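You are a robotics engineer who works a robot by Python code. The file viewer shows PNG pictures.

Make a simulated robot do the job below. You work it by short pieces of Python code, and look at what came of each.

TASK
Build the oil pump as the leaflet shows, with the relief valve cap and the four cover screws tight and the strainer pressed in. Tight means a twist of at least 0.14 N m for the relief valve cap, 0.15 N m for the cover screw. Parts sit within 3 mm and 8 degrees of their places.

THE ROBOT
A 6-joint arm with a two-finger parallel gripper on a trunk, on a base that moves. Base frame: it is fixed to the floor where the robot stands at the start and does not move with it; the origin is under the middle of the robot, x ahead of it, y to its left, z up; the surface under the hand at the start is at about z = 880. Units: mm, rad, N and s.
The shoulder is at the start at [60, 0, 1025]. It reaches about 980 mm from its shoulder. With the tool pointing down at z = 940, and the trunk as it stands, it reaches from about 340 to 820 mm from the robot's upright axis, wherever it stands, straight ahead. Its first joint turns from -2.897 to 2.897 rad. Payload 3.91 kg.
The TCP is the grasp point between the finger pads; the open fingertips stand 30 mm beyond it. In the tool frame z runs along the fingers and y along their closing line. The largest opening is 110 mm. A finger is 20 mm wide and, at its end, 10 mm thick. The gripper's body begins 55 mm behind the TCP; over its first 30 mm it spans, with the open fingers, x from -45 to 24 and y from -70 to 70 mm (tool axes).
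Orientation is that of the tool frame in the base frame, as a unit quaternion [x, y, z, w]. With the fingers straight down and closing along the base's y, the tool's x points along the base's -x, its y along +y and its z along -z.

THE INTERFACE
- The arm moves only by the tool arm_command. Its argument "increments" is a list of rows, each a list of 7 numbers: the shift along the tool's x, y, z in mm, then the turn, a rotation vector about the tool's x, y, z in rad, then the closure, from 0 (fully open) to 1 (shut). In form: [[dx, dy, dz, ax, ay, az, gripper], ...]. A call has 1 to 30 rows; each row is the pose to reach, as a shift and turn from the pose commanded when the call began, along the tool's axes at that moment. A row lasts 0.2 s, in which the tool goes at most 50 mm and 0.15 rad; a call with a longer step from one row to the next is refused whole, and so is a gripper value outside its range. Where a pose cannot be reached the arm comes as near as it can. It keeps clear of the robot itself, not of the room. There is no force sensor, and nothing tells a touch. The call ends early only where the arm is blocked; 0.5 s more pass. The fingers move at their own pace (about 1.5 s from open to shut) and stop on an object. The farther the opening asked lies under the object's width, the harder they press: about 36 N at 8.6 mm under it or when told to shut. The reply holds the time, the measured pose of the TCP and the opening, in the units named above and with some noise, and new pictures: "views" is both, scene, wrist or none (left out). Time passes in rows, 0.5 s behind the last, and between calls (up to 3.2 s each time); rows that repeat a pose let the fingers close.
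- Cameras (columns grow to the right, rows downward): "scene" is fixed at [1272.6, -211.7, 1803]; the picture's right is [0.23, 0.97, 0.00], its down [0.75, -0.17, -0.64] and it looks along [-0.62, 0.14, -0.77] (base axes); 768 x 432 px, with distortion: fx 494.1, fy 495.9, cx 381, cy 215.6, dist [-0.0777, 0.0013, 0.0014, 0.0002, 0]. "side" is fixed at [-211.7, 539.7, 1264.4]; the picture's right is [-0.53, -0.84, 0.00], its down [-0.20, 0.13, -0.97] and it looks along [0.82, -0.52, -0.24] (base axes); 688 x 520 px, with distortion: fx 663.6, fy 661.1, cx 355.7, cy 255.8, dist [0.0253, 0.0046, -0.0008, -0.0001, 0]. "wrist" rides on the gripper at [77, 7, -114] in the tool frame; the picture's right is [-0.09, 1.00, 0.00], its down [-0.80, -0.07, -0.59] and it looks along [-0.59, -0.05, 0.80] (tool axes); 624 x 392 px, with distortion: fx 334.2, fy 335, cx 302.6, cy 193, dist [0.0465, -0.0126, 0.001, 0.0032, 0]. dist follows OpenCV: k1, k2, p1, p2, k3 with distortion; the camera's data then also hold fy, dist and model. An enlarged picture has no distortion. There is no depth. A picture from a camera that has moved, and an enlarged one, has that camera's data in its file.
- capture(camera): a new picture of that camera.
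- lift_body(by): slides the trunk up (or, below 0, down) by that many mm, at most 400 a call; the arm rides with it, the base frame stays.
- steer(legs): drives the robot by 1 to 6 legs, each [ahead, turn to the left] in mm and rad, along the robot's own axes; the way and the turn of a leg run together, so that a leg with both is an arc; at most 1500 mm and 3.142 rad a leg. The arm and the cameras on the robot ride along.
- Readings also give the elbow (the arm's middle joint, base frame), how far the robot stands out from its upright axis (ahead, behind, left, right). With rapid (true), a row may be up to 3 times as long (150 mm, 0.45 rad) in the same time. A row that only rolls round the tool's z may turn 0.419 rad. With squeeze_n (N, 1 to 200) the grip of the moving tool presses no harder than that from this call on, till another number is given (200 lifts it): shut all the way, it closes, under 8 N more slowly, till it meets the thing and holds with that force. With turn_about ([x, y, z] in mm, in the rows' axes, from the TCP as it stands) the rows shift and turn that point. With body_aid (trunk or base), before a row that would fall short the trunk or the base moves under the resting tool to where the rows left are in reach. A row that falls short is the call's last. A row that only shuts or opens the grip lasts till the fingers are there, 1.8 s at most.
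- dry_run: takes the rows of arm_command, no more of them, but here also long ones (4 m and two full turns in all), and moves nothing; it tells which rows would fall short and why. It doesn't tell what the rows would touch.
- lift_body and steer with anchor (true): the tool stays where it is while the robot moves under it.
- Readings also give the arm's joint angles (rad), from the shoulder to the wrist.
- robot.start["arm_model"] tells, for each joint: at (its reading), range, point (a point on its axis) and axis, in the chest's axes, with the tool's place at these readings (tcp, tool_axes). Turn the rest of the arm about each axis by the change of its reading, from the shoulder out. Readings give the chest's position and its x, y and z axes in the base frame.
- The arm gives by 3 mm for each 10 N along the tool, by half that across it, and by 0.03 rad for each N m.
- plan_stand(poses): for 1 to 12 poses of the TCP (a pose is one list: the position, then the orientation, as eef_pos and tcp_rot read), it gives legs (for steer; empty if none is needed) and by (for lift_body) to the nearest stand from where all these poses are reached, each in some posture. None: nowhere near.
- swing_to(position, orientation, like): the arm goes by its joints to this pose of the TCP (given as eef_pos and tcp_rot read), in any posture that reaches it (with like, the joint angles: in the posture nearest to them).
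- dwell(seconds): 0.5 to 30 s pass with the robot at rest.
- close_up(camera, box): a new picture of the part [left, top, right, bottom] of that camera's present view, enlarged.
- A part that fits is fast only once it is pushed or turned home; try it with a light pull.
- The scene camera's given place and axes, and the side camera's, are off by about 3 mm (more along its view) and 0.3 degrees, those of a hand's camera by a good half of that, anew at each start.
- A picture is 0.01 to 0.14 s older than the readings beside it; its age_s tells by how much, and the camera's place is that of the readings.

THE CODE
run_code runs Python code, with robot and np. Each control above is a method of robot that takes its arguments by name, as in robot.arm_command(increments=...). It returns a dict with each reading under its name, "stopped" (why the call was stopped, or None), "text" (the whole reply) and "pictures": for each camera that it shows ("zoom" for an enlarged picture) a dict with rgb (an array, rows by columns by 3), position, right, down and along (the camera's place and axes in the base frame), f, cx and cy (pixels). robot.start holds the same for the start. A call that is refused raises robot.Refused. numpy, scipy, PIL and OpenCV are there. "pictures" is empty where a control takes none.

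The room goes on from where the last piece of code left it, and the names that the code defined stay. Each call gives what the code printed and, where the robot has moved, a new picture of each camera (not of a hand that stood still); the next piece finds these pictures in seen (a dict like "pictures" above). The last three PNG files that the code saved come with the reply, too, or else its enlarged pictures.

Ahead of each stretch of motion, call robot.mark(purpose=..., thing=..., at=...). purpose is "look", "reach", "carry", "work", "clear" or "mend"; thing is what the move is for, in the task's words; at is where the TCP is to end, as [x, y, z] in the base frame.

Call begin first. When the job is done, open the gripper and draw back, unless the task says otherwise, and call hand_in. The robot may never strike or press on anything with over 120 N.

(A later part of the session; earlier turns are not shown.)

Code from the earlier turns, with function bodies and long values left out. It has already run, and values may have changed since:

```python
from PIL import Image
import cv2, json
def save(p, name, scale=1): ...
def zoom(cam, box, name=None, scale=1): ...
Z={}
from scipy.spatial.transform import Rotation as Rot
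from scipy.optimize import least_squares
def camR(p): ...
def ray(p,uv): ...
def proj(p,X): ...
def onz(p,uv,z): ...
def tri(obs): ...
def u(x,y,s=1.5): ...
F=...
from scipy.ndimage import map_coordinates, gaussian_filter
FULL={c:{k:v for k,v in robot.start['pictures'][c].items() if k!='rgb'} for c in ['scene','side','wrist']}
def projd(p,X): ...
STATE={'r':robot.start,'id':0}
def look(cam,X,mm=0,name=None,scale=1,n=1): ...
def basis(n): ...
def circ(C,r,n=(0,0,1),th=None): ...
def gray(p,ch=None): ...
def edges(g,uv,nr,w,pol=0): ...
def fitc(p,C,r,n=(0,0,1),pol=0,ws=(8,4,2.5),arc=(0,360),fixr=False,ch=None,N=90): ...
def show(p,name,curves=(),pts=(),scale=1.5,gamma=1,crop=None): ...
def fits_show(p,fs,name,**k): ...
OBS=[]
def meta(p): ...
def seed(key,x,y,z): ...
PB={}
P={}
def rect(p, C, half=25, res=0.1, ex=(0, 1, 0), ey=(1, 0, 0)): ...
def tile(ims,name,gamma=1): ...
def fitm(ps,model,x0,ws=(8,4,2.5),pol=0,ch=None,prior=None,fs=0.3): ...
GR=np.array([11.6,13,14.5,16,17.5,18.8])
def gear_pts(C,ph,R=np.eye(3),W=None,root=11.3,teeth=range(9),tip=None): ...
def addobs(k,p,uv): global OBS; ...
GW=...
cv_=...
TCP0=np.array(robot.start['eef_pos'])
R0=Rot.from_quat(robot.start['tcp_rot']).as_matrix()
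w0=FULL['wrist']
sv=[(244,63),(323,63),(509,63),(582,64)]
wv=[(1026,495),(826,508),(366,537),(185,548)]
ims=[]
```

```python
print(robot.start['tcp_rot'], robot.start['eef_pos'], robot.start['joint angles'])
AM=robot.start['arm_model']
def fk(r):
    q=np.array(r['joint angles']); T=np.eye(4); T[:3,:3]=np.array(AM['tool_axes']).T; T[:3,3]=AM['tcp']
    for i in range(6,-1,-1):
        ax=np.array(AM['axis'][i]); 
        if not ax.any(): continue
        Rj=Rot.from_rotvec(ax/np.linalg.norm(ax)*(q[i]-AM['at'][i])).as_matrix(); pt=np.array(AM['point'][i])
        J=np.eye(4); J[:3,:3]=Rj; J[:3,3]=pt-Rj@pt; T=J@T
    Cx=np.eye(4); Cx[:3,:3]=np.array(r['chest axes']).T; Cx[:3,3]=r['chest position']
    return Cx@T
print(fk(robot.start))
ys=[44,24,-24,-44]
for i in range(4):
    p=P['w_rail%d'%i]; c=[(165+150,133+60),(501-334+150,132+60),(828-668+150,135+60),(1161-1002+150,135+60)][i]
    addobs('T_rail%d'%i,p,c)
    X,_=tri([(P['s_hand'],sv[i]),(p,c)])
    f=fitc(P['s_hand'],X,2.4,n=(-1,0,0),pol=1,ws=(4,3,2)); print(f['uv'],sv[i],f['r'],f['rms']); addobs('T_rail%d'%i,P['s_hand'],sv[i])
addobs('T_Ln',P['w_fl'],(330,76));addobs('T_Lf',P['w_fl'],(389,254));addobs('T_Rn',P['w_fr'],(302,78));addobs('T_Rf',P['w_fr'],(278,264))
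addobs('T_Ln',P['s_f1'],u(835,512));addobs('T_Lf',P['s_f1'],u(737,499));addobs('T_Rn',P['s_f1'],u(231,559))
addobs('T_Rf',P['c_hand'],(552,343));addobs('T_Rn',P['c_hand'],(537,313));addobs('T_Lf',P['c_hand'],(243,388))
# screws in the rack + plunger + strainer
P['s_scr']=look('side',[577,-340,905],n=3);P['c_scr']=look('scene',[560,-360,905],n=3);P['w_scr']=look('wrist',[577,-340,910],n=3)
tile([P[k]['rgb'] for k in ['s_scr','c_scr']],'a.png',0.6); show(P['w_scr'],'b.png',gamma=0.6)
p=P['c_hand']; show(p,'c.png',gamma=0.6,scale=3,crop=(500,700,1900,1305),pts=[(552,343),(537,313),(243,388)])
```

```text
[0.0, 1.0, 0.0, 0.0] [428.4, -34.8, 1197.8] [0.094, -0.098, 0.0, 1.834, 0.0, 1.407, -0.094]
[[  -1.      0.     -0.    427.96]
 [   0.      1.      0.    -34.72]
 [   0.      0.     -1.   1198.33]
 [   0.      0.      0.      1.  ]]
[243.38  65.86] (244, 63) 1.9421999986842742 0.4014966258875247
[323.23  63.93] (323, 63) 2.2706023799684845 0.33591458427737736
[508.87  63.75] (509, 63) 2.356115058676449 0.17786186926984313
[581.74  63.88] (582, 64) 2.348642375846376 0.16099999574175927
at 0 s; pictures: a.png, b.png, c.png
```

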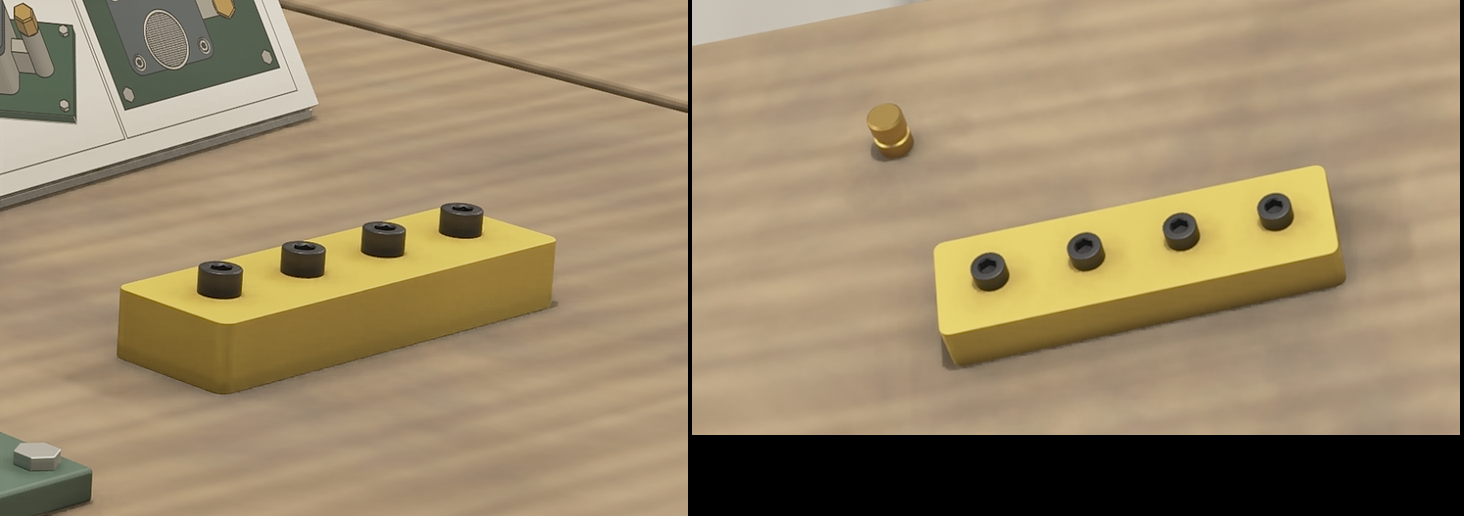

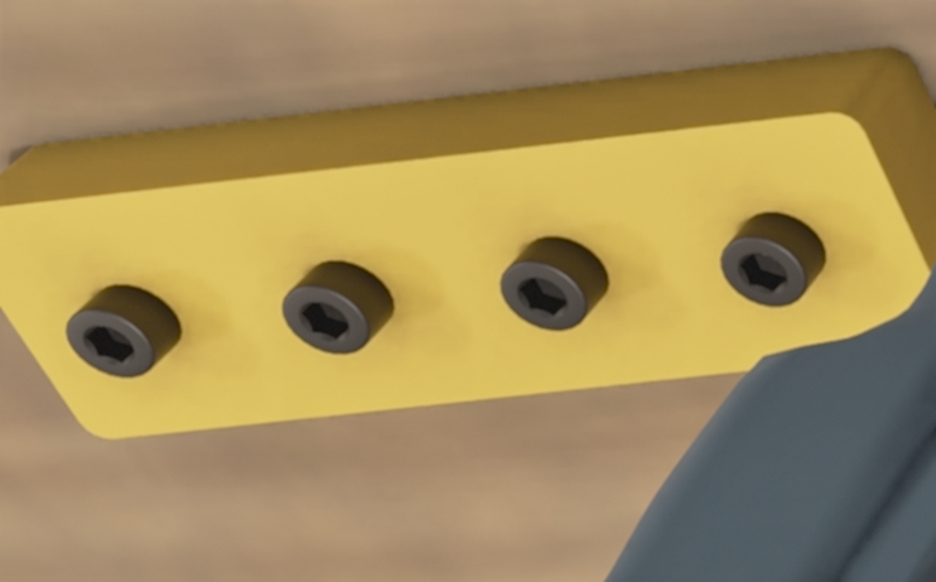

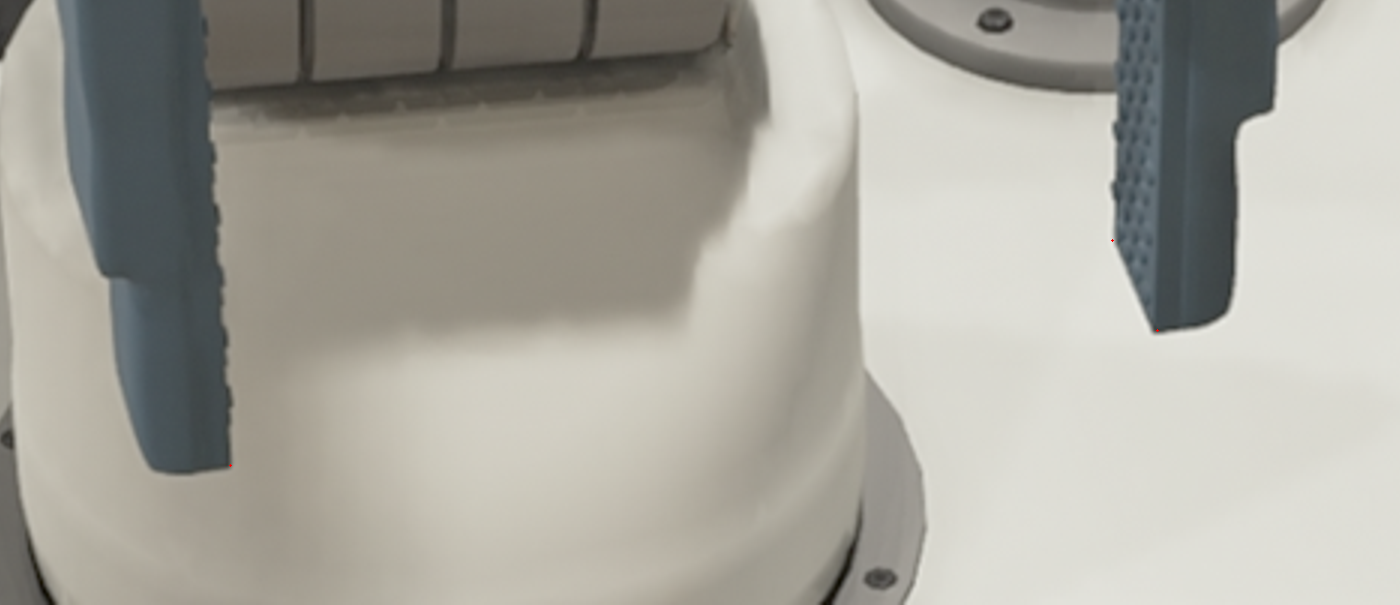

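```python
def cyl(p,C,r,a=(0,0,1),side=(0,10),top=None,bot=None,ns=14,which=(0,1)):
    """C on axis; side=(d0,d1) distances below C; top=(depth,radius) far arc; bot=(depth,radius) near arc"""
    a=np.array(a,float); a/=np.linalg.norm(a); C=np.array(C,float)
    v=p['position']-C; v=v-a*(v@a); D=np.linalg.norm(v); v/=D; t=np.cross(a,v)
    al=np.arccos(r/D); X=[];N=[];T=[]
    if side is not None:
        d=np.linspace(side[0],side[1],ns)
        for i,s in enumerate((-1,1)):
            if i not in which: continue
            n=v*np.cos(al)+s*t*np.sin(al); X.append(C+r*n-np.outer(d,a)); N.append(np.tile(n,(ns,1))); T.append(np.tile(a,(ns,1)))
    for q,th in((top,np.radians(np.linspace(110,250,16))),(bot,np.radians(np.linspace(-70,70,16)))):
        if q is None: continue
        E=np.outer(np.cos(th),v)+np.outer(np.sin(th),t); X.append(C+q[1]*E-q[0]*a); N.append(E); T.append(np.cross(a,E))
    return np.concatenate(X),np.concatenate(N),np.concatenate(T)
sc0={'sc1':[575.89,-286.79],'sc2':[577.12,-322.71],'sc3':[578.22,-358.59],'sc4':[579.41,-394.51]}
wq={'sc1':(764,271),'sc2':(543,296),'sc3':(325,319),'sc4':(109,344)}
for k in sc0:
    for key_ in['s_scr','c_scr','w_scr']:
        p=P[key_]; c=sc0[k] if key_[0]!='w' else onz(p,u(*wq[k]),912)[:2]
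        x,rms,e=fitm([p],lambda x,p:cyl(p,[x[0],x[1],912],x[2],side=(1,x[3]-1),top=(0.3,x[2]-0.2),bot=(x[3],x[2])),list(c)+[6.5,8],pol=1,ws=(6,3,2),ch=(1,0,0))
        print(k,key_,x,round(rms,2)); addobs(k,p,proj(p,[x[0],x[1],912]))
STATES={0:dict(pos=TCP0,R=R0,gap=109.9,wc=dict(FULL['wrist']),r=robot.start)}
HE_R=camR(w0)@R0; HE_t=np.array([77.,7,-114])
CAL={'scene':np.zeros(6),'side':np.zeros(6),'wrist':np.zeros(6),'st':{}}
def toolpose(sid,cal=None):
    cal=cal or CAL; s=STATES[sid]; d=cal['st'].get(sid,np.zeros(6))
    return s['pos']+d[:3], Rot.from_rotvec(d[3:]*1e-3).as_matrix()@s['R']
def cor(p,cal=None):
    cal=cal or CAL; d=cal[p['cam']]; q=dict(p)
    if p['cam']=='wrist':
        t,R=toolpose(p['sid'],cal); Rc=HE_R@Rot.from_rotvec(d[3:]*1e-3).as_matrix().T@R.T; q['position']=t+R@(HE_t+d[:3])
    else:
        Rc=camR(FULL[p['cam']])@Rot.from_rotvec(d[3:]*1e-3).as_matrix().T; q['position']=FULL[p['cam']]['position']+d[:3]
    q['right'],q['down'],q['along']=Rc
    return q
for o in OBS: o[1].setdefault('sid',0)
SIG={'t':0.4,'r':1.5}
def toolpt(k,g,gap):
    if k.startswith('T_rail'): i=int(k[-1]); return np.array([g[0],[g[2],g[3],-g[3],-g[2]][i],g[1]])
    return np.array([g[4] if k[3]=='n' else -g[4],(gap/2+g[5])*(1 if k[2]=='R' else -1),g[6]])
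PT={}
def BA(verbose=True):
    global CAL,G
    names=sorted({o[0] for o in OBS if not o[0].startswith('T_') and sum(1 for q in OBS if q[0]==o[0])>1})
    sids=sorted({o[1]['sid'] for o in OBS if o[1]['cam']=='wrist' or o[0].startswith('T_')})
    X0=[tri([(cor(o[1]),o[2]) for o in OBS if o[0]==k])[0] for k in names]
    x0=np.concatenate([CAL['scene'],CAL['side'],CAL['wrist'],[24,-66,44,24,9.5,0.4,30]]+[CAL['st'].get(s,np.zeros(6)) for s in sids]+X0)
    use=[o for o in OBS if o[0] in names or o[0].startswith('T_')]
    def unpack(x):
        cal={'scene':x[:6],'side':x[6:12],'wrist':x[12:18],'st':{s:x[25+6*i:31+6*i] for i,s in enumerate(sids)}}
        n=25+6*len(sids); return cal,x[18:25],{k:x[n+3*i:n+3*i+3] for i,k in enumerate(names)}
    def f(x,detail=False):
        cal,g,pt=unpack(x); r=[]; cache={}; det=[]
        for k,p,uv in use:
            kk=(p['cam'],p['sid'] if p['cam']=='wrist' else 0)
            if kk not in cache: q=cor(p,cal); cache[kk]=(q['position'],camR(q))
            o,Rc=cache[kk]
            if k.startswith('T_'):
                t,R=toolpose(p['sid'],cal); X=t+R@toolpt(k,g,STATES[p['sid']]['gap']); sg=0.25 if p['cam']!='wrist' else (0.15 if 'rail' not in k else 0.04)
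            else: X=pt[k]; sg=0.08 if not k.startswith('sc') else 0.15
            c=Rc@(X-o); e=(c[:2]/c[2]-(uv-[p['cx'],p['cy']])/p['f'])*c[2]; r.append(e/sg); det.append((k,p['cam'],p['sid'],e))
        if detail: return det
        for c in('scene','side'): r.append(cal[c]/[3,3,3,4,4,4])
        r.append(cal['wrist']/[1.7,1.7,1.7,2.5,2.5,2.5])
        for s in sids: r.append(cal['st'][s]/([SIG['t']]*3+[SIG['r']]*3))
        r.append([(g[4]-9.6)/0.4,(g[5]-0.4)/0.4,(g[6]-29.8)/0.25])
        for grp in(['A','B','C','D','PI','PD'],['sc1','sc2','sc3','sc4'],['cA','cB','cC','cD','cd1','cd2']):
            z=np.array([pt[k][2] for k in grp if k in pt]); r.append((z-z.mean())/0.05)
        d=lambda a,b:np.linalg.norm(pt[a]-pt[b])
        r.append([(d('A','B')-82)/0.1,(d('C','D')-82)/0.1,(d('A','D')-58)/0.1,(d('B','C')-58)/0.1])
        return np.concatenate(r)
    s=least_squares(f,x0,loss='soft_l1',f_scale=2); CAL,G,pt=unpack(s.x); PT.update(pt)
    if verbose:
        print('cost',s.cost,len(s.fun)); 
        for c in('scene','side','wrist'): print(c,CAL[c])
        print('g',G)
        for k in CAL['st']: print('st',k,CAL['st'][k])
        for k in names: print(k,PT[k],end='; ')
        print(); print([(k,c,sd,e.round(2).tolist()) for k,c,sd,e in f(s.x,True) if np.abs(e).max()>0.25])
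OBS=[o for o in OBS if not(o[0]=='drive' and o[1]['cam']=='wrist')]
BA()
```

```text
sc1 s_scr [ 576.75 -287.57    6.45    8.13] 0.07
sc1 c_scr [ 575.41 -287.5     6.43    8.03] 0.08
sc1 w_scr [ 576.92 -290.57    6.42    8.03] 0.1
sc2 s_scr [ 577.83 -323.35    6.44    8.11] 0.07
sc2 c_scr [ 576.71 -323.39    6.42    8.05] 0.08
sc2 w_scr [ 578.17 -326.58    6.41    8.07] 0.09
sc3 s_scr [ 578.96 -359.19    6.43    8.16] 0.06
sc3 c_scr [ 578.01 -359.24    6.44    8.03] 0.1
sc3 w_scr [ 579.42 -362.58    6.43    8.01] 0.08
sc4 s_scr [ 580.09 -395.      6.42    8.16] 0.06
sc4 c_scr [ 579.34 -395.08    6.47    7.87] 0.07
sc4 w_scr [ 580.69 -398.64    6.44    8.03] 0.09
cost 14.210175359903896 162
scene [ 1.53  0.72 -0.04 -4.08 -1.34  0.28]
side [-0.02 -1.18 -2.78 -1.26  0.65 -0.92]
wrist [ 1.76 -0.23 -0.19 -5.64  0.42 -1.17]
g [ 23.45 -64.24  45.98  25.23   9.59   0.95  29.79]
st 0 [-0.03  0.01  0.05  0.06 -0.27 -0.32]
A [541.2  -96.87 937.29]; B [538.52 -14.91 937.3 ]; C [596.47 -13.   937.29]; D [599.15 -94.96 937.28]; PD [568.29 -38.99 937.3 ]; PI [569.37 -70.9  937.29]; cA [720.7  272.81 887.19]; cB [690.98 349.23 887.19]; cd2 [755.23 349.52 887.19]; drive [597.34 298.04 925.06]; idler [445.68 -21.71 903.01]; sc1 [ 576.61 -290.81  909.36]; sc2 [ 577.79 -326.79  909.35]; sc3 [ 578.97 -362.75  909.35]; sc4 [ 580.17 -398.73  909.35]; 
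[('T_Ln', 'side', 0, [-0.68, -0.16]), ('T_Rf', 'scene', 0, [-0.33, 0.3]), ('T_Rn', 'scene', 0, [0.32, -0.22])]
at 0 s; pictures: none, as the robot has not moved
```

```python
ps=[cor(P[k]) for k in ['s_shaft','c_shaft','w_shaft']]
def axis(tx,ty): a=np.array([tx,ty,1.]); return a/np.linalg.norm(a)
def m_shaft(x,p): return cyl(p,x[:3],x[3],axis(x[4],x[5]),side=(2.5,17),top=(0,x[3]-1.2) if p['cam']=='side' else None)
x,rms,e=fitm(ps,m_shaft,[599,247.3,922.2,5.6,0,0],pol=1,ch=(1,0,0)); print('shaft',x.round(3),rms); SHAFT=x[:3].copy()
ims=[np.array(show(p,None,pts=proj(p,m_shaft(x,p)[0]),scale=1,gamma=.7)) for p in ps]
tile([i[100:400,150:520] for i in ims],'a.png')
# rack hole / top
def m_circ(x,p,arc=(0,360),n=40):
    th=np.radians(np.linspace(*arc,n,endpoint=False)); E=np.stack([np.cos(th),np.sin(th),0*th],1)
    return x[:3]+x[3]*E,E,np.cross([0,0,1],E)
pb=[cor(PB[c]) for c in('scene','side','wrist')]
for k in('PI','PD'):
    x,rms,e=fitm([pb[0],pb[2]],lambda x,p:m_circ(x,p,(130,230) if p['cam']=='scene' else (-100,100)),list(PT[k][:2])+[913,6],pol=1); print(k,'floor hole',x,rms)
V0=tri([(cor(dict(Z[a],cam={'c':'scene','s':'side','w':'wrist'}[a[0]],sid=0)),u(x,y)) for a,x,y in F['valve']])[0]
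x,rms,e=fitm([pb[0],pb[2]],m_circ,list(V0)+[7.5],pol=1,ws=(5,3,2)); print('valve bore',x,rms); VALVE=x[:3].copy()
tile([np.array(show(p,None,[circ(x[:3],x[3])],scale=1)) for p in pb],'b.png')

RD=np.diag([-1.,1,-1])
def Ryaw(y): return Rot.from_euler('z',y).as_matrix()@RD
CMD={'p':np.array([428.0,-34.8,1198.3]),'R':RD.copy(),'g':110.0}
def rec(r):
    STATE['id']+=1; STATE['r']=r
    STATES[STATE['id']]=dict(pos=np.array(r['eef_pos'],float),R=Rot.from_quat(r['tcp_rot']).as_matrix(),gap=r['finger_gap'],r={k:v for k,v in r.items() if k!='pictures'},cmd={k:np.copy(v) for k,v in CMD.items()})
    s=STATES[STATE['id']]
    print('#%d t=%.1f'%(STATE['id'],r['t']),'pos',s['pos'],'err',s['pos']-CMD['p'],'rot err mrad',Rot.from_matrix(s['R']@CMD['R'].T).as_rotvec()*1e3,'gap',r['finger_gap'],'j7',r['joint angles'][6],'stopped',r['stopped'])
def rows_of(poses):
    out=[]
    for p,R,g in poses:
        out.append([float(v) for v in list(CMD['R'].T@(p-CMD['p']))+list(Rot.from_matrix(CMD['R'].T@R).as_rotvec())+[np.clip(1-g/110,0,1)]])
    return out
def send(poses,**k):
    for i in range(0,len(poses),30):
        ch=poses[i:i+30]; r=robot.arm_command(increments=rows_of(ch),views='none',**k)
        CMD.update(p=np.array(ch[-1][0],float),R=ch[-1][1],g=ch[-1][2]); rec(r)
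        if r['stopped']: print(r['text']); raise RuntimeError('stopped')
    return r
def cyaw(): return float(np.arctan2(-CMD['R'][1,0],-CMD['R'][0,0]))
def path(wps,v=42,w=0.14,acc=12,blend=40,vend=None):
    """wps: (xyz, yaw, gap[, speed]) ; smooth blended path -> poses, one per row"""
    Q=[np.r_[CMD['p'],cyaw(),CMD['g'],v]]+[np.r_[q[0],q[1],q[2],q[3] if len(q)>3 else v] for q in wps]
    L=lambda a,b:max(np.linalg.norm(a[:3]-b[:3]),abs(a[3]-b[3])*v/w,1e-6)
    D=[Q[0].copy()]; D[0][5]=Q[1][5]; cur=Q[0]
    def line(a,b,sp):
        for t in np.linspace(0,1,60)[1:]: q=a+(b-a)*t; q[5]=sp; D.append(q)
    for i in range(1,len(Q)):
        if i==len(Q)-1: line(cur,Q[i],Q[i][5]); break
        l0,l1=L(Q[i-1],Q[i]),L(Q[i],Q[i+1]); b=min(blend,0.45*l0,0.45*l1)
        a=Q[i]+(Q[i-1]-Q[i])*b/l0; c=Q[i]+(Q[i+1]-Q[i])*b/l1; line(cur,a,Q[i][5])
        for t in np.linspace(0,1,30)[1:]: q=(1-t)**2*a+2*t*(1-t)*Q[i]+t*t*c; q[5]=max(Q[i][5],Q[i+1][5]); D.append(q)
        cur=c
    D=np.array(D); ds=np.array([L(D[i],D[i+1]) for i in range(len(D)-1)]); sp=D[:,5].copy(); sp[0]=min(sp[0],2); sp[-1]=min(sp[-1],1.5)
    for i in range(1,len(D)): sp[i]=min(sp[i],np.sqrt(sp[i-1]**2+2*acc*ds[i-1]))
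    for i in range(len(D)-2,-1,-1): sp[i]=min(sp[i],np.sqrt(sp[i+1]**2+2*acc*ds[i]))
    T=np.r_[0,np.cumsum(2*ds/(sp[1:]+sp[:-1]))]; n=max(1,int(np.ceil(T[-1])))
    S=np.array([np.interp(np.linspace(0,T[-1],n+1)[1:],T,D[:,j]) for j in range(5)]).T
    return [(s[:3],Ryaw(s[3]),s[4]) for s in S]
pp=path([(SHAFT+[0,0,105],0,30),(SHAFT+[0,0,45],0,26)])
print(len(pp)); print(robot.dry_run(increments=rows_of(pp))['text'])
```

```text
shaft [598.71 248.2  922.43   5.88   0.     0.  ] 0.15256542236557413
PI floor hole [569.31 -70.87 912.88   6.46] 0.0694018204561625
PD floor hole [568.27 -39.   912.85   7.46] 0.08275066798585676
valve bore [ 571.56 -138.95  949.28    8.02] 0.11673436374473387
14
every row is in reach
at 0 s; pictures: scene, wrist, side, a.png
```

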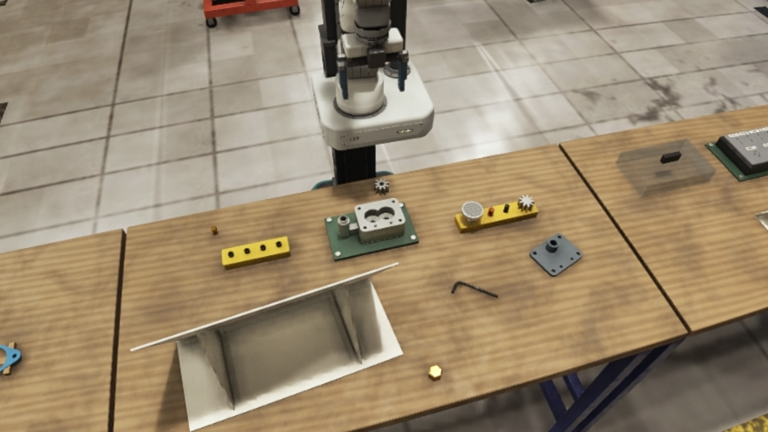

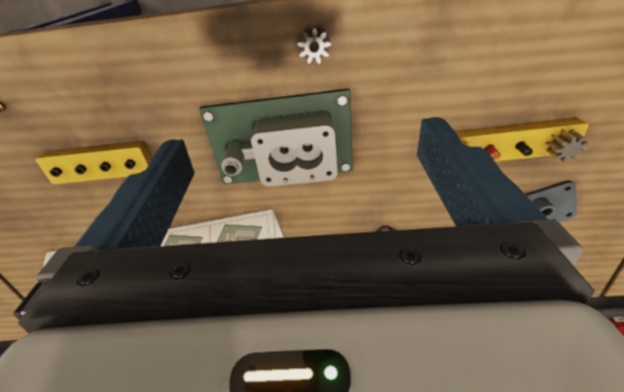

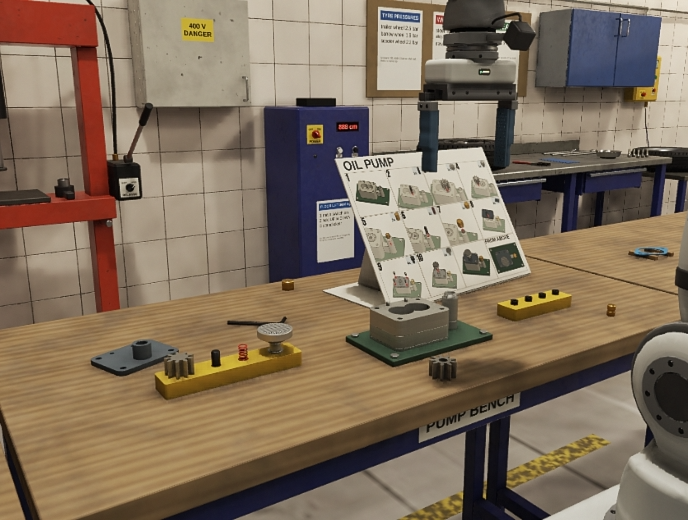

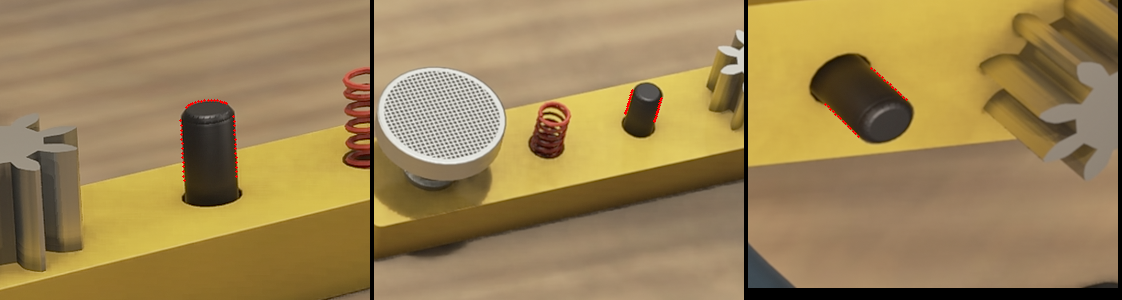

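```python
robot.mark(purpose='reach',thing='idler shaft',at=[598.7,248.2,941.4])
r=send(pp)
print(r['text'])
print(fk(r)[:3,3], Rot.from_matrix(fk(r)[:3,:3]@RD.T).as_rotvec()*1e3)
w=robot.capture(camera='wrist')['pictures']['wrist']
s=STATES[STATE['id']]
Rw=(HE_R.T@camR(w)).T
print('cam in tool', s['R'].T@(w['position']-s['pos']), 'rot from cam',Rot.from_matrix(Rw@RD.T).as_rotvec()*1e3, r['tcp_rot'])
```

```text
#1 t=3.2 pos [597.8 249.5 966. ] err [-0.9   1.3  -1.43] rot err mrad [-2.  2. -4.] gap 26.0 j7 0.436 stopped None
t: 3.2
eef_pos: [597.8, 249.5, 966.0]
tcp_rot: [0.002, 1.0, -0.001, -0.001]
finger_gap: 26.0
joint angles: [-0.433, 0.602, 0.0, 1.518, 0.0, 1.023, 0.436]
elbow: [294.4, 107.7, 1334.7]
joints allow a turn about the tool's z of: [2.443, -3.316]
trunk travel left (down, up): [-450.0, 160.0]
robot x, y, heading: [-0.4, -0.9, 0.001]
stands out: [654.0, 260.0, 305.0, 263.0]
chest position: [0.5, 0.1, 1025.0]
chest axes: [[1.0, 0.0, -0.0002], [0.0, 1.0, -0.0001], [0.0002, 0.0001, 1.0]]
[598.46 248.7  967.5 ] [-0.59  1.41 -3.07]
cam in tool [  77.05    5.66 -114.16] rot from cam [ 0.35  2.68 -1.88] [0.002, 1.0, -0.001, -0.001]
at 3 s; pictures: scene, wrist, side
```

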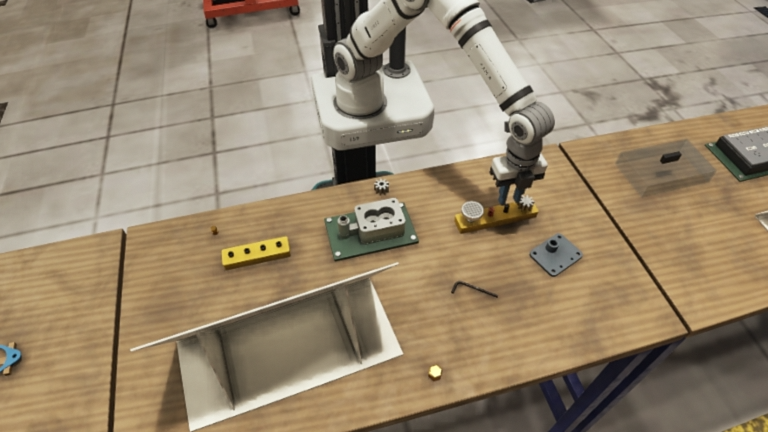

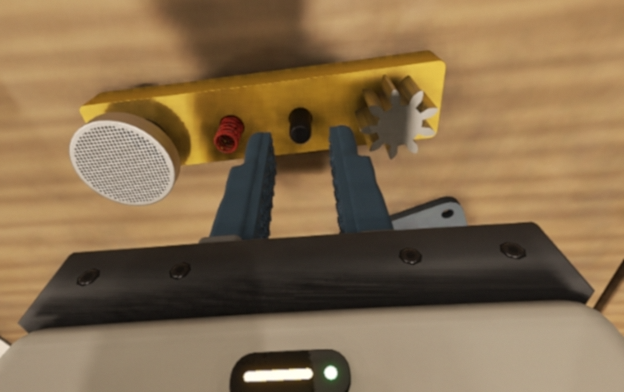

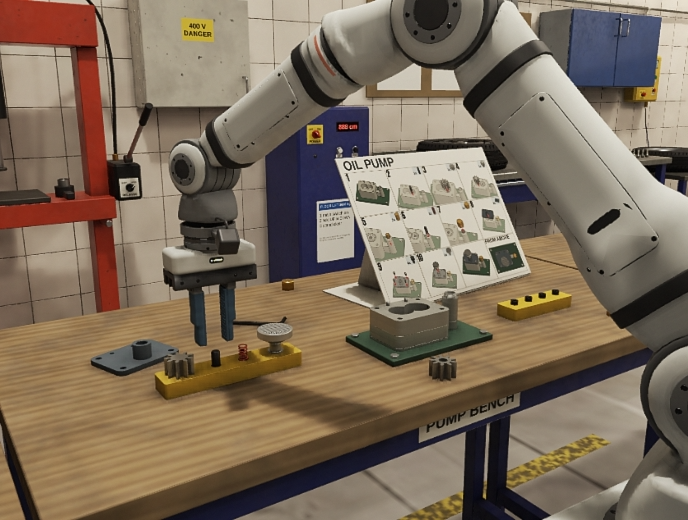

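```python
def camtcp(w):
    Rw=(HE_R.T@camR(w)).T; return w['position']-Rw@HE_t, Rw
print('state0 cam-derived',camtcp(w0)[0],'fk',fk(robot.start)[:3,3],'read',TCP0)
print('state1 cam-derived',camtcp(w)[0],'fk',fk(r)[:3,3],'read',r['eef_pos'],'cmd',CMD['p'])
def usefk(sid):
    s=STATES[sid]; T=fk(s['r']); s.setdefault('read',s['pos'].copy()); s['pos']=T[:3,3]; s['R']=T[:3,:3]
usefk(0);usefk(1)
def tp(k,sid=None):
    sid=STATE['id'] if sid is None else sid; t,R=toolpose(sid); return t+R@toolpt(k,G,STATES[sid]['gap'])
P['w1']=look('wrist',[598,262,925],75,n=2); P['s1']=look('side',[598,248,945],n=2); P['c1']=look('scene',[598,248,945],n=2)
pads=np.array([tp(k) for k in['T_Ln','T_Lf','T_Rn','T_Rf']])
for k,nm in zip(['w1','s1','c1'],'abc'):
    q=cor(P[k]); show(q,nm+'.png',[circ(SHAFT,4.8)],pts=np.r_[proj(q,pads),proj(q,gear_pts(PT['drive'],np.radians(31.9))[0])],gamma=0.6)
```

```text
state0 cam-derived [ 427.9   -33.3  1197.59] fk [ 427.96  -34.72 1198.33] read [ 428.4  -34.8 1197.8]
state1 cam-derived [597.68 248.6  966.09] fk [598.46 248.7  967.5 ] read [597.8, 249.5, 966.0] cmd [598.7  248.2  967.43]
at 3 s; pictures: a.png, b.png, c.png
```

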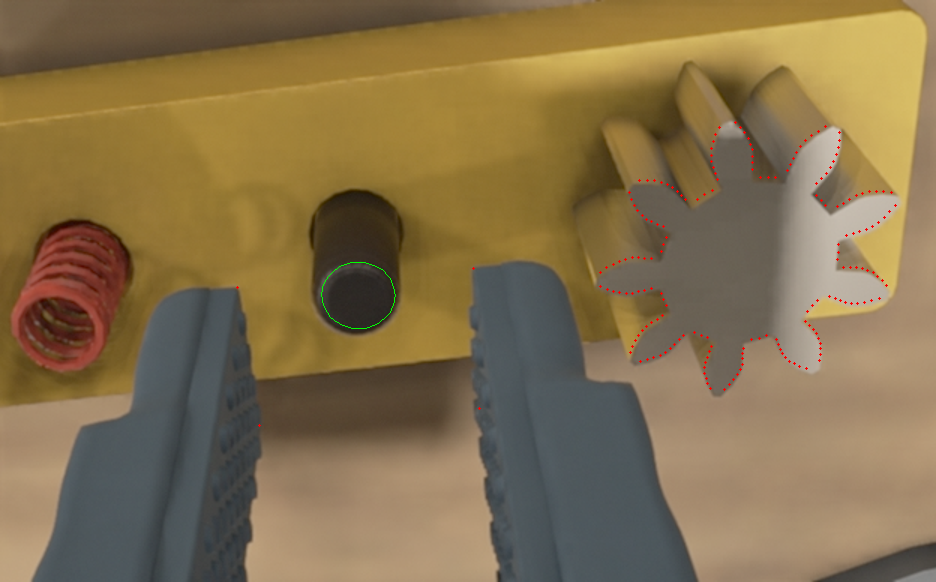

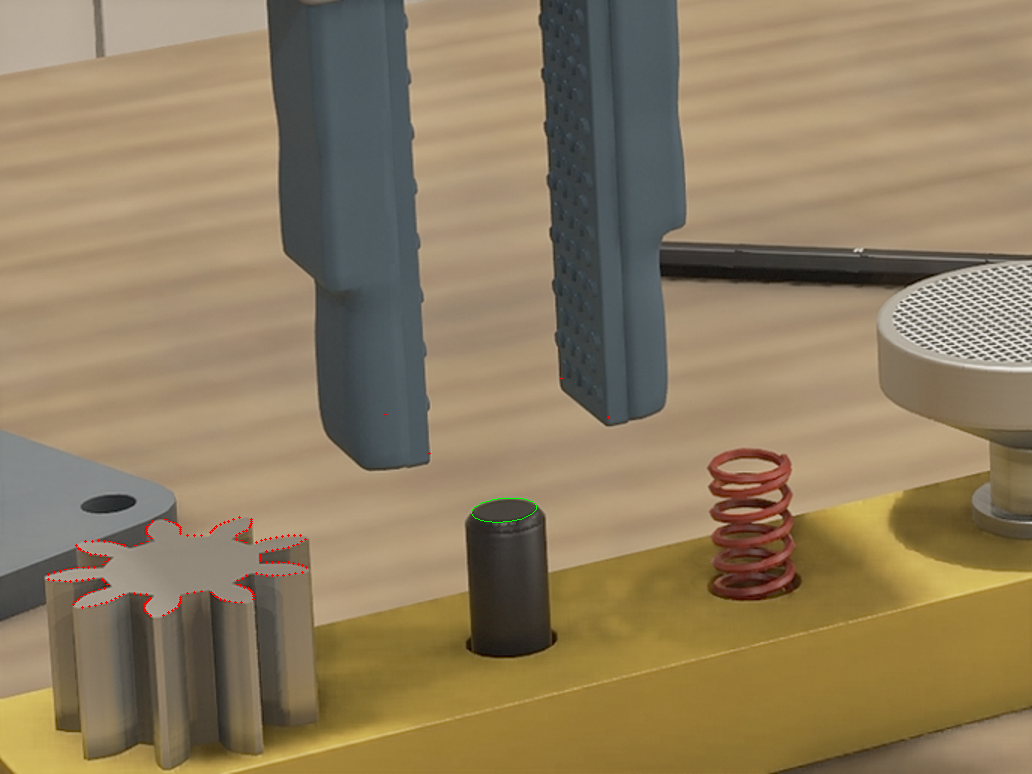

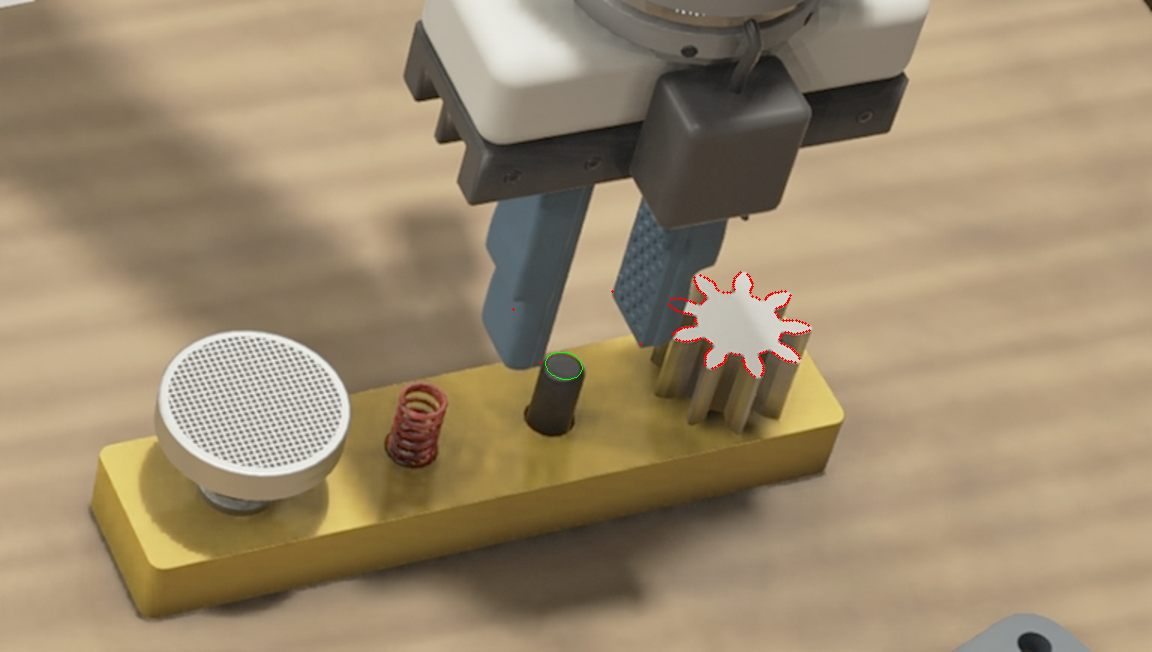

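```python
q=cor(P['w1'])
x,rms,e=fitm([q],lambda x,p:gear_pts(np.array([x[0],x[1],PT['drive'][2]]),x[2]),list(PT['drive'][:2])+[np.radians(31.9)],ws=(6,3,2),ch=(-0.3,0,1)); print(x,rms)
addobs('drive',P['w1'],proj(q,[x[0],x[1],PT['drive'][2]]))
for k in ['s_shaft','c_shaft','w_shaft','w1']:
    q=cor(P[k])
    x,rms,e=fitm([q],lambda x,p:cyl(p,[x[0],x[1],SHAFT[2]],x[2],side=(2.5,15),top=(0,x[2]-1.2) if p['cam']=='side' else (1.2,x[2])),list(SHAFT[:2])+[5.88],pol=1,ch=(1,0,0)); print(k,x,rms)
    if k!='c_shaft': addobs('scshaft',P[k],proj(q,[x[0],x[1],SHAFT[2]]))
for k,a,b in[('T_Ln',237,288),('T_Rn',473,268)]: addobs(k,P['w1'],u(a,b))
for k,a,b in[('T_Ln',609,425),('T_Lf',560,384),('T_Rn',429,462)]: addobs(k,P['s1'],u(a,b))
for k,a,b in[('T_Lf',540,366),('T_Rf',640,346),('T_Rn',614,294)]: addobs(k,P['c1'],u(a,b))
def railobs(cam='side'):
    p=look(cam,(tp('T_rail1')+tp('T_rail2'))/2,n=2); q=cor(p); t,R=toolpose(STATE['id'])
    for i in range(4):
        f=fitc(q,tp('T_rail%d'%i),2.35,n=R[:,0],pol=1,ws=(5,3,2),fixr=True); print('rail',i,f['C']-tp('T_rail%d'%i),round(f['rms'],2))
        if f['rms']<0.3: addobs('T_rail%d'%i,p,f['uv'])
railobs()
SIG={'t':0.5,'r':1.2}
BA()
print(toolpose(1)[0],CMD['p'])
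```

```text
[597.75 298.11   0.56] 0.20495729591904222
s_shaft [598.66 248.18   5.91] 0.07557813437610313
c_shaft [599.13 247.99   5.82] 0.115016838848939
w_shaft [598.1  248.53   5.87] 0.2228047838678921
w1 [598.92 247.79   5.92] 0.35912779280007223
rail 0 [-0.    0.25 -1.17] 0.22
rail 1 [-0.    0.3  -1.15] 0.19
rail 2 [-0.    0.41 -1.11] 0.2
rail 3 [-0.    0.47 -1.1 ] 0.19
cost 20.087451749581092 200
scene [ 1.21  0.42  0.62 -3.98 -1.27  0.06]
side [-0.12 -1.17 -1.93 -1.05  0.63 -1.18]
wrist [ 1.89 -0.23 -0.07 -5.67 -0.74 -1.1 ]
g [ 23.54 -64.2   45.97  25.22   9.59   0.96  29.79]
st 0 [ 0.1  -0.13  0.27 -0.07 -0.45 -0.44]
st 1 [-0.13  0.15 -0.23 -0.35 -0.09 -0.05]
A [540.87 -96.92 938.05]; B [538.21 -14.97 938.07]; C [596.16 -13.08 938.06]; D [598.82 -95.03 938.05]; PD [567.97 -39.05 938.06]; PI [569.05 -70.96 938.06]; cA [720.48 272.68 888.03]; cB [690.78 349.1  888.04]; cd2 [755.02 349.37 888.03]; drive [597.12 297.94 925.89]; idler [445.38 -21.74 903.79]; sc1 [ 576.24 -290.86  910.07]; sc2 [ 577.41 -326.84  910.07]; sc3 [ 578.58 -362.8   910.07]; sc4 [ 579.77 -398.77  910.06]; scshaft [598.35 248.03 923.26]; 
[('T_Ln', 'side', 0, [-0.66, -0.18]), ('T_Rf', 'scene', 0, [-0.32, 0.29]), ('T_Rn', 'scene', 0, [0.32, -0.24]), ('T_Rf', 'scene', 1, [0.16, 0.34]), ('T_Rn', 'scene', 1, [-0.47, 0.06])]
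[598.33 248.86 967.27] [598.7  248.2  967.43]
at 3 s; pictures: 124_zoom.png, 125_zoom.png
```

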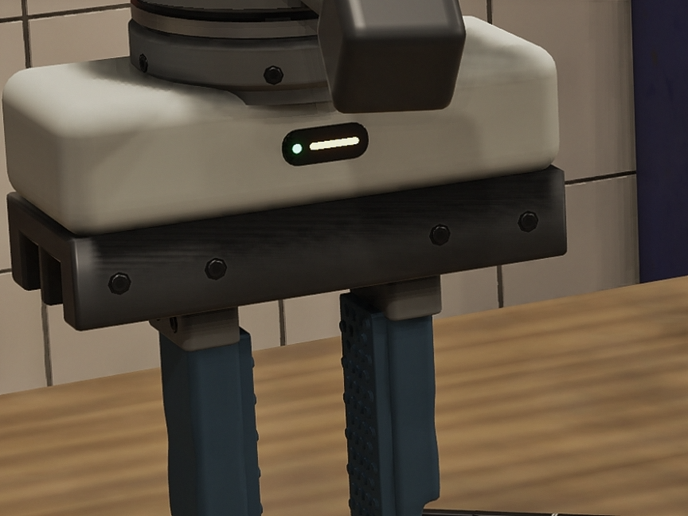

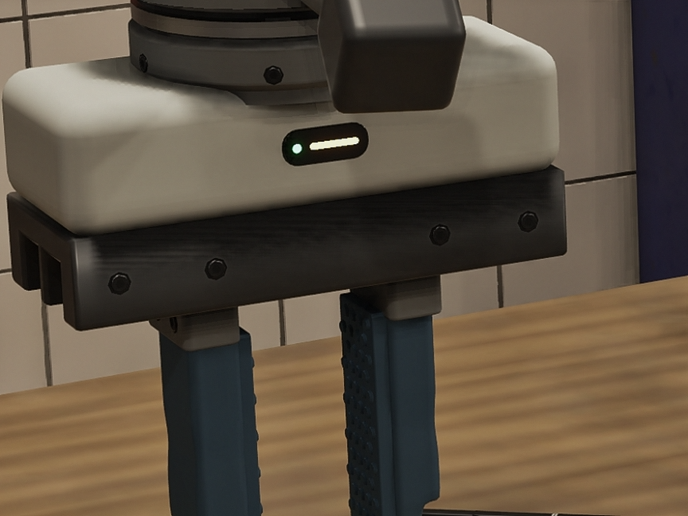

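```python
def go(wps,**k):
    kk={a:k.pop(a) for a in list(k) if a in('squeeze_n',)}
    r=send(path(wps,**k),**kk); usefk(STATE['id']); print('   fk',STATES[STATE['id']]['pos'],'fk-cmd',STATES[STATE['id']]['pos']-CMD['p']); return r
def grip(g,**k):
    r=send([(CMD['p'],CMD['R'],g)],**k); usefk(STATE['id']); return r
SHAFT=PT['scshaft'].copy()
go([([598.5,247.6,942.4],0,24,14)])
r=grip(0,squeeze_n=16)
```

```text
#2 t=4.4 pos [598.7 248.5 942.3] err [ 0.2  0.9 -0.1] rot err mrad [-2.  2. -2.] gap 24.1 j7 0.435 stopped None
   fk [599.08 247.68 941.99] fk-cmd [ 0.58  0.08 -0.41]
#3 t=5.7 pos [598.4 248.4 942.6] err [-0.1  0.8  0.2] rot err mrad [-2.  2. -2.] gap 10.9 j7 0.435 stopped None
at 6 s; pictures: scene, wrist, side
```

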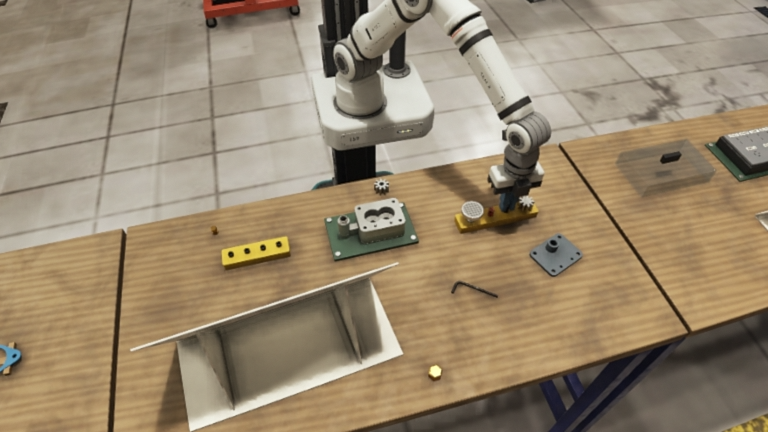

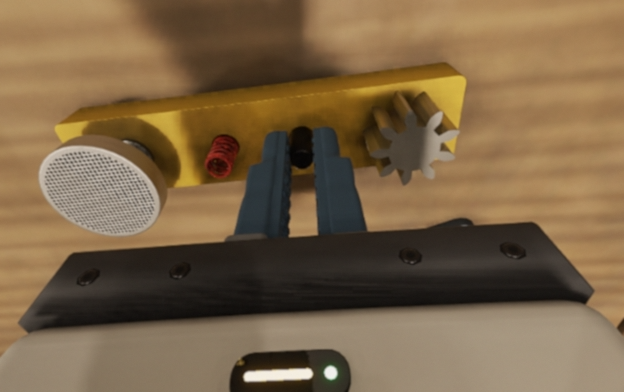

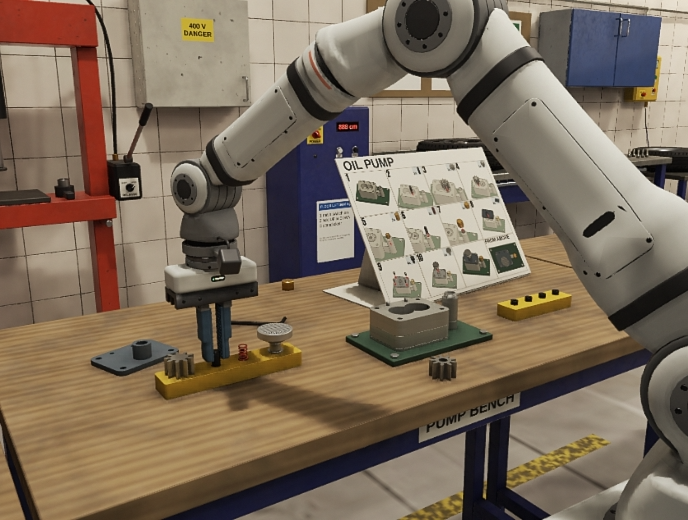

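```python
YB=float(np.arctan2(-(PT['B'][0]-PT['A'][0]),PT['B'][1]-PT['A'][1])); print(YB)
PI=PT['PI'].copy()
robot.mark(purpose='carry',thing='idler shaft',at=[569.0,-71.0,965])
go([([598.5,247.6,972],0,0,14),([598.5,247.6,1025],0,0),([PI[0],PI[1],1025],YB,0),([PI[0],PI[1],1001],YB,0)],blend=30)
P['w4']=look('wrist',[PI[0],PI[1]+14,940],90,n=2,name='a.png',scale=1.5); P['s4']=look('side',[PI[0],PI[1],950],n=2,name='b.png',scale=1.5); P['c4']=look('scene',[PI[0],PI[1],950],n=2,name='c.png',scale=1.5)
```

```text
0.032428827892016863
#4 t=9.0 pos [ 569.3  -72.1 1000.8] err [ 0.25 -1.14 -0.2 ] rot err mrad [1.97 2.03 3.57] gap 0.0 j7 -0.176 stopped None
   fk [ 569.49  -71.44 1001.39] fk-cmd [ 0.44 -0.48  0.39]
at 9 s; pictures: scene, wrist, side, a.png, b.png, c.png
```

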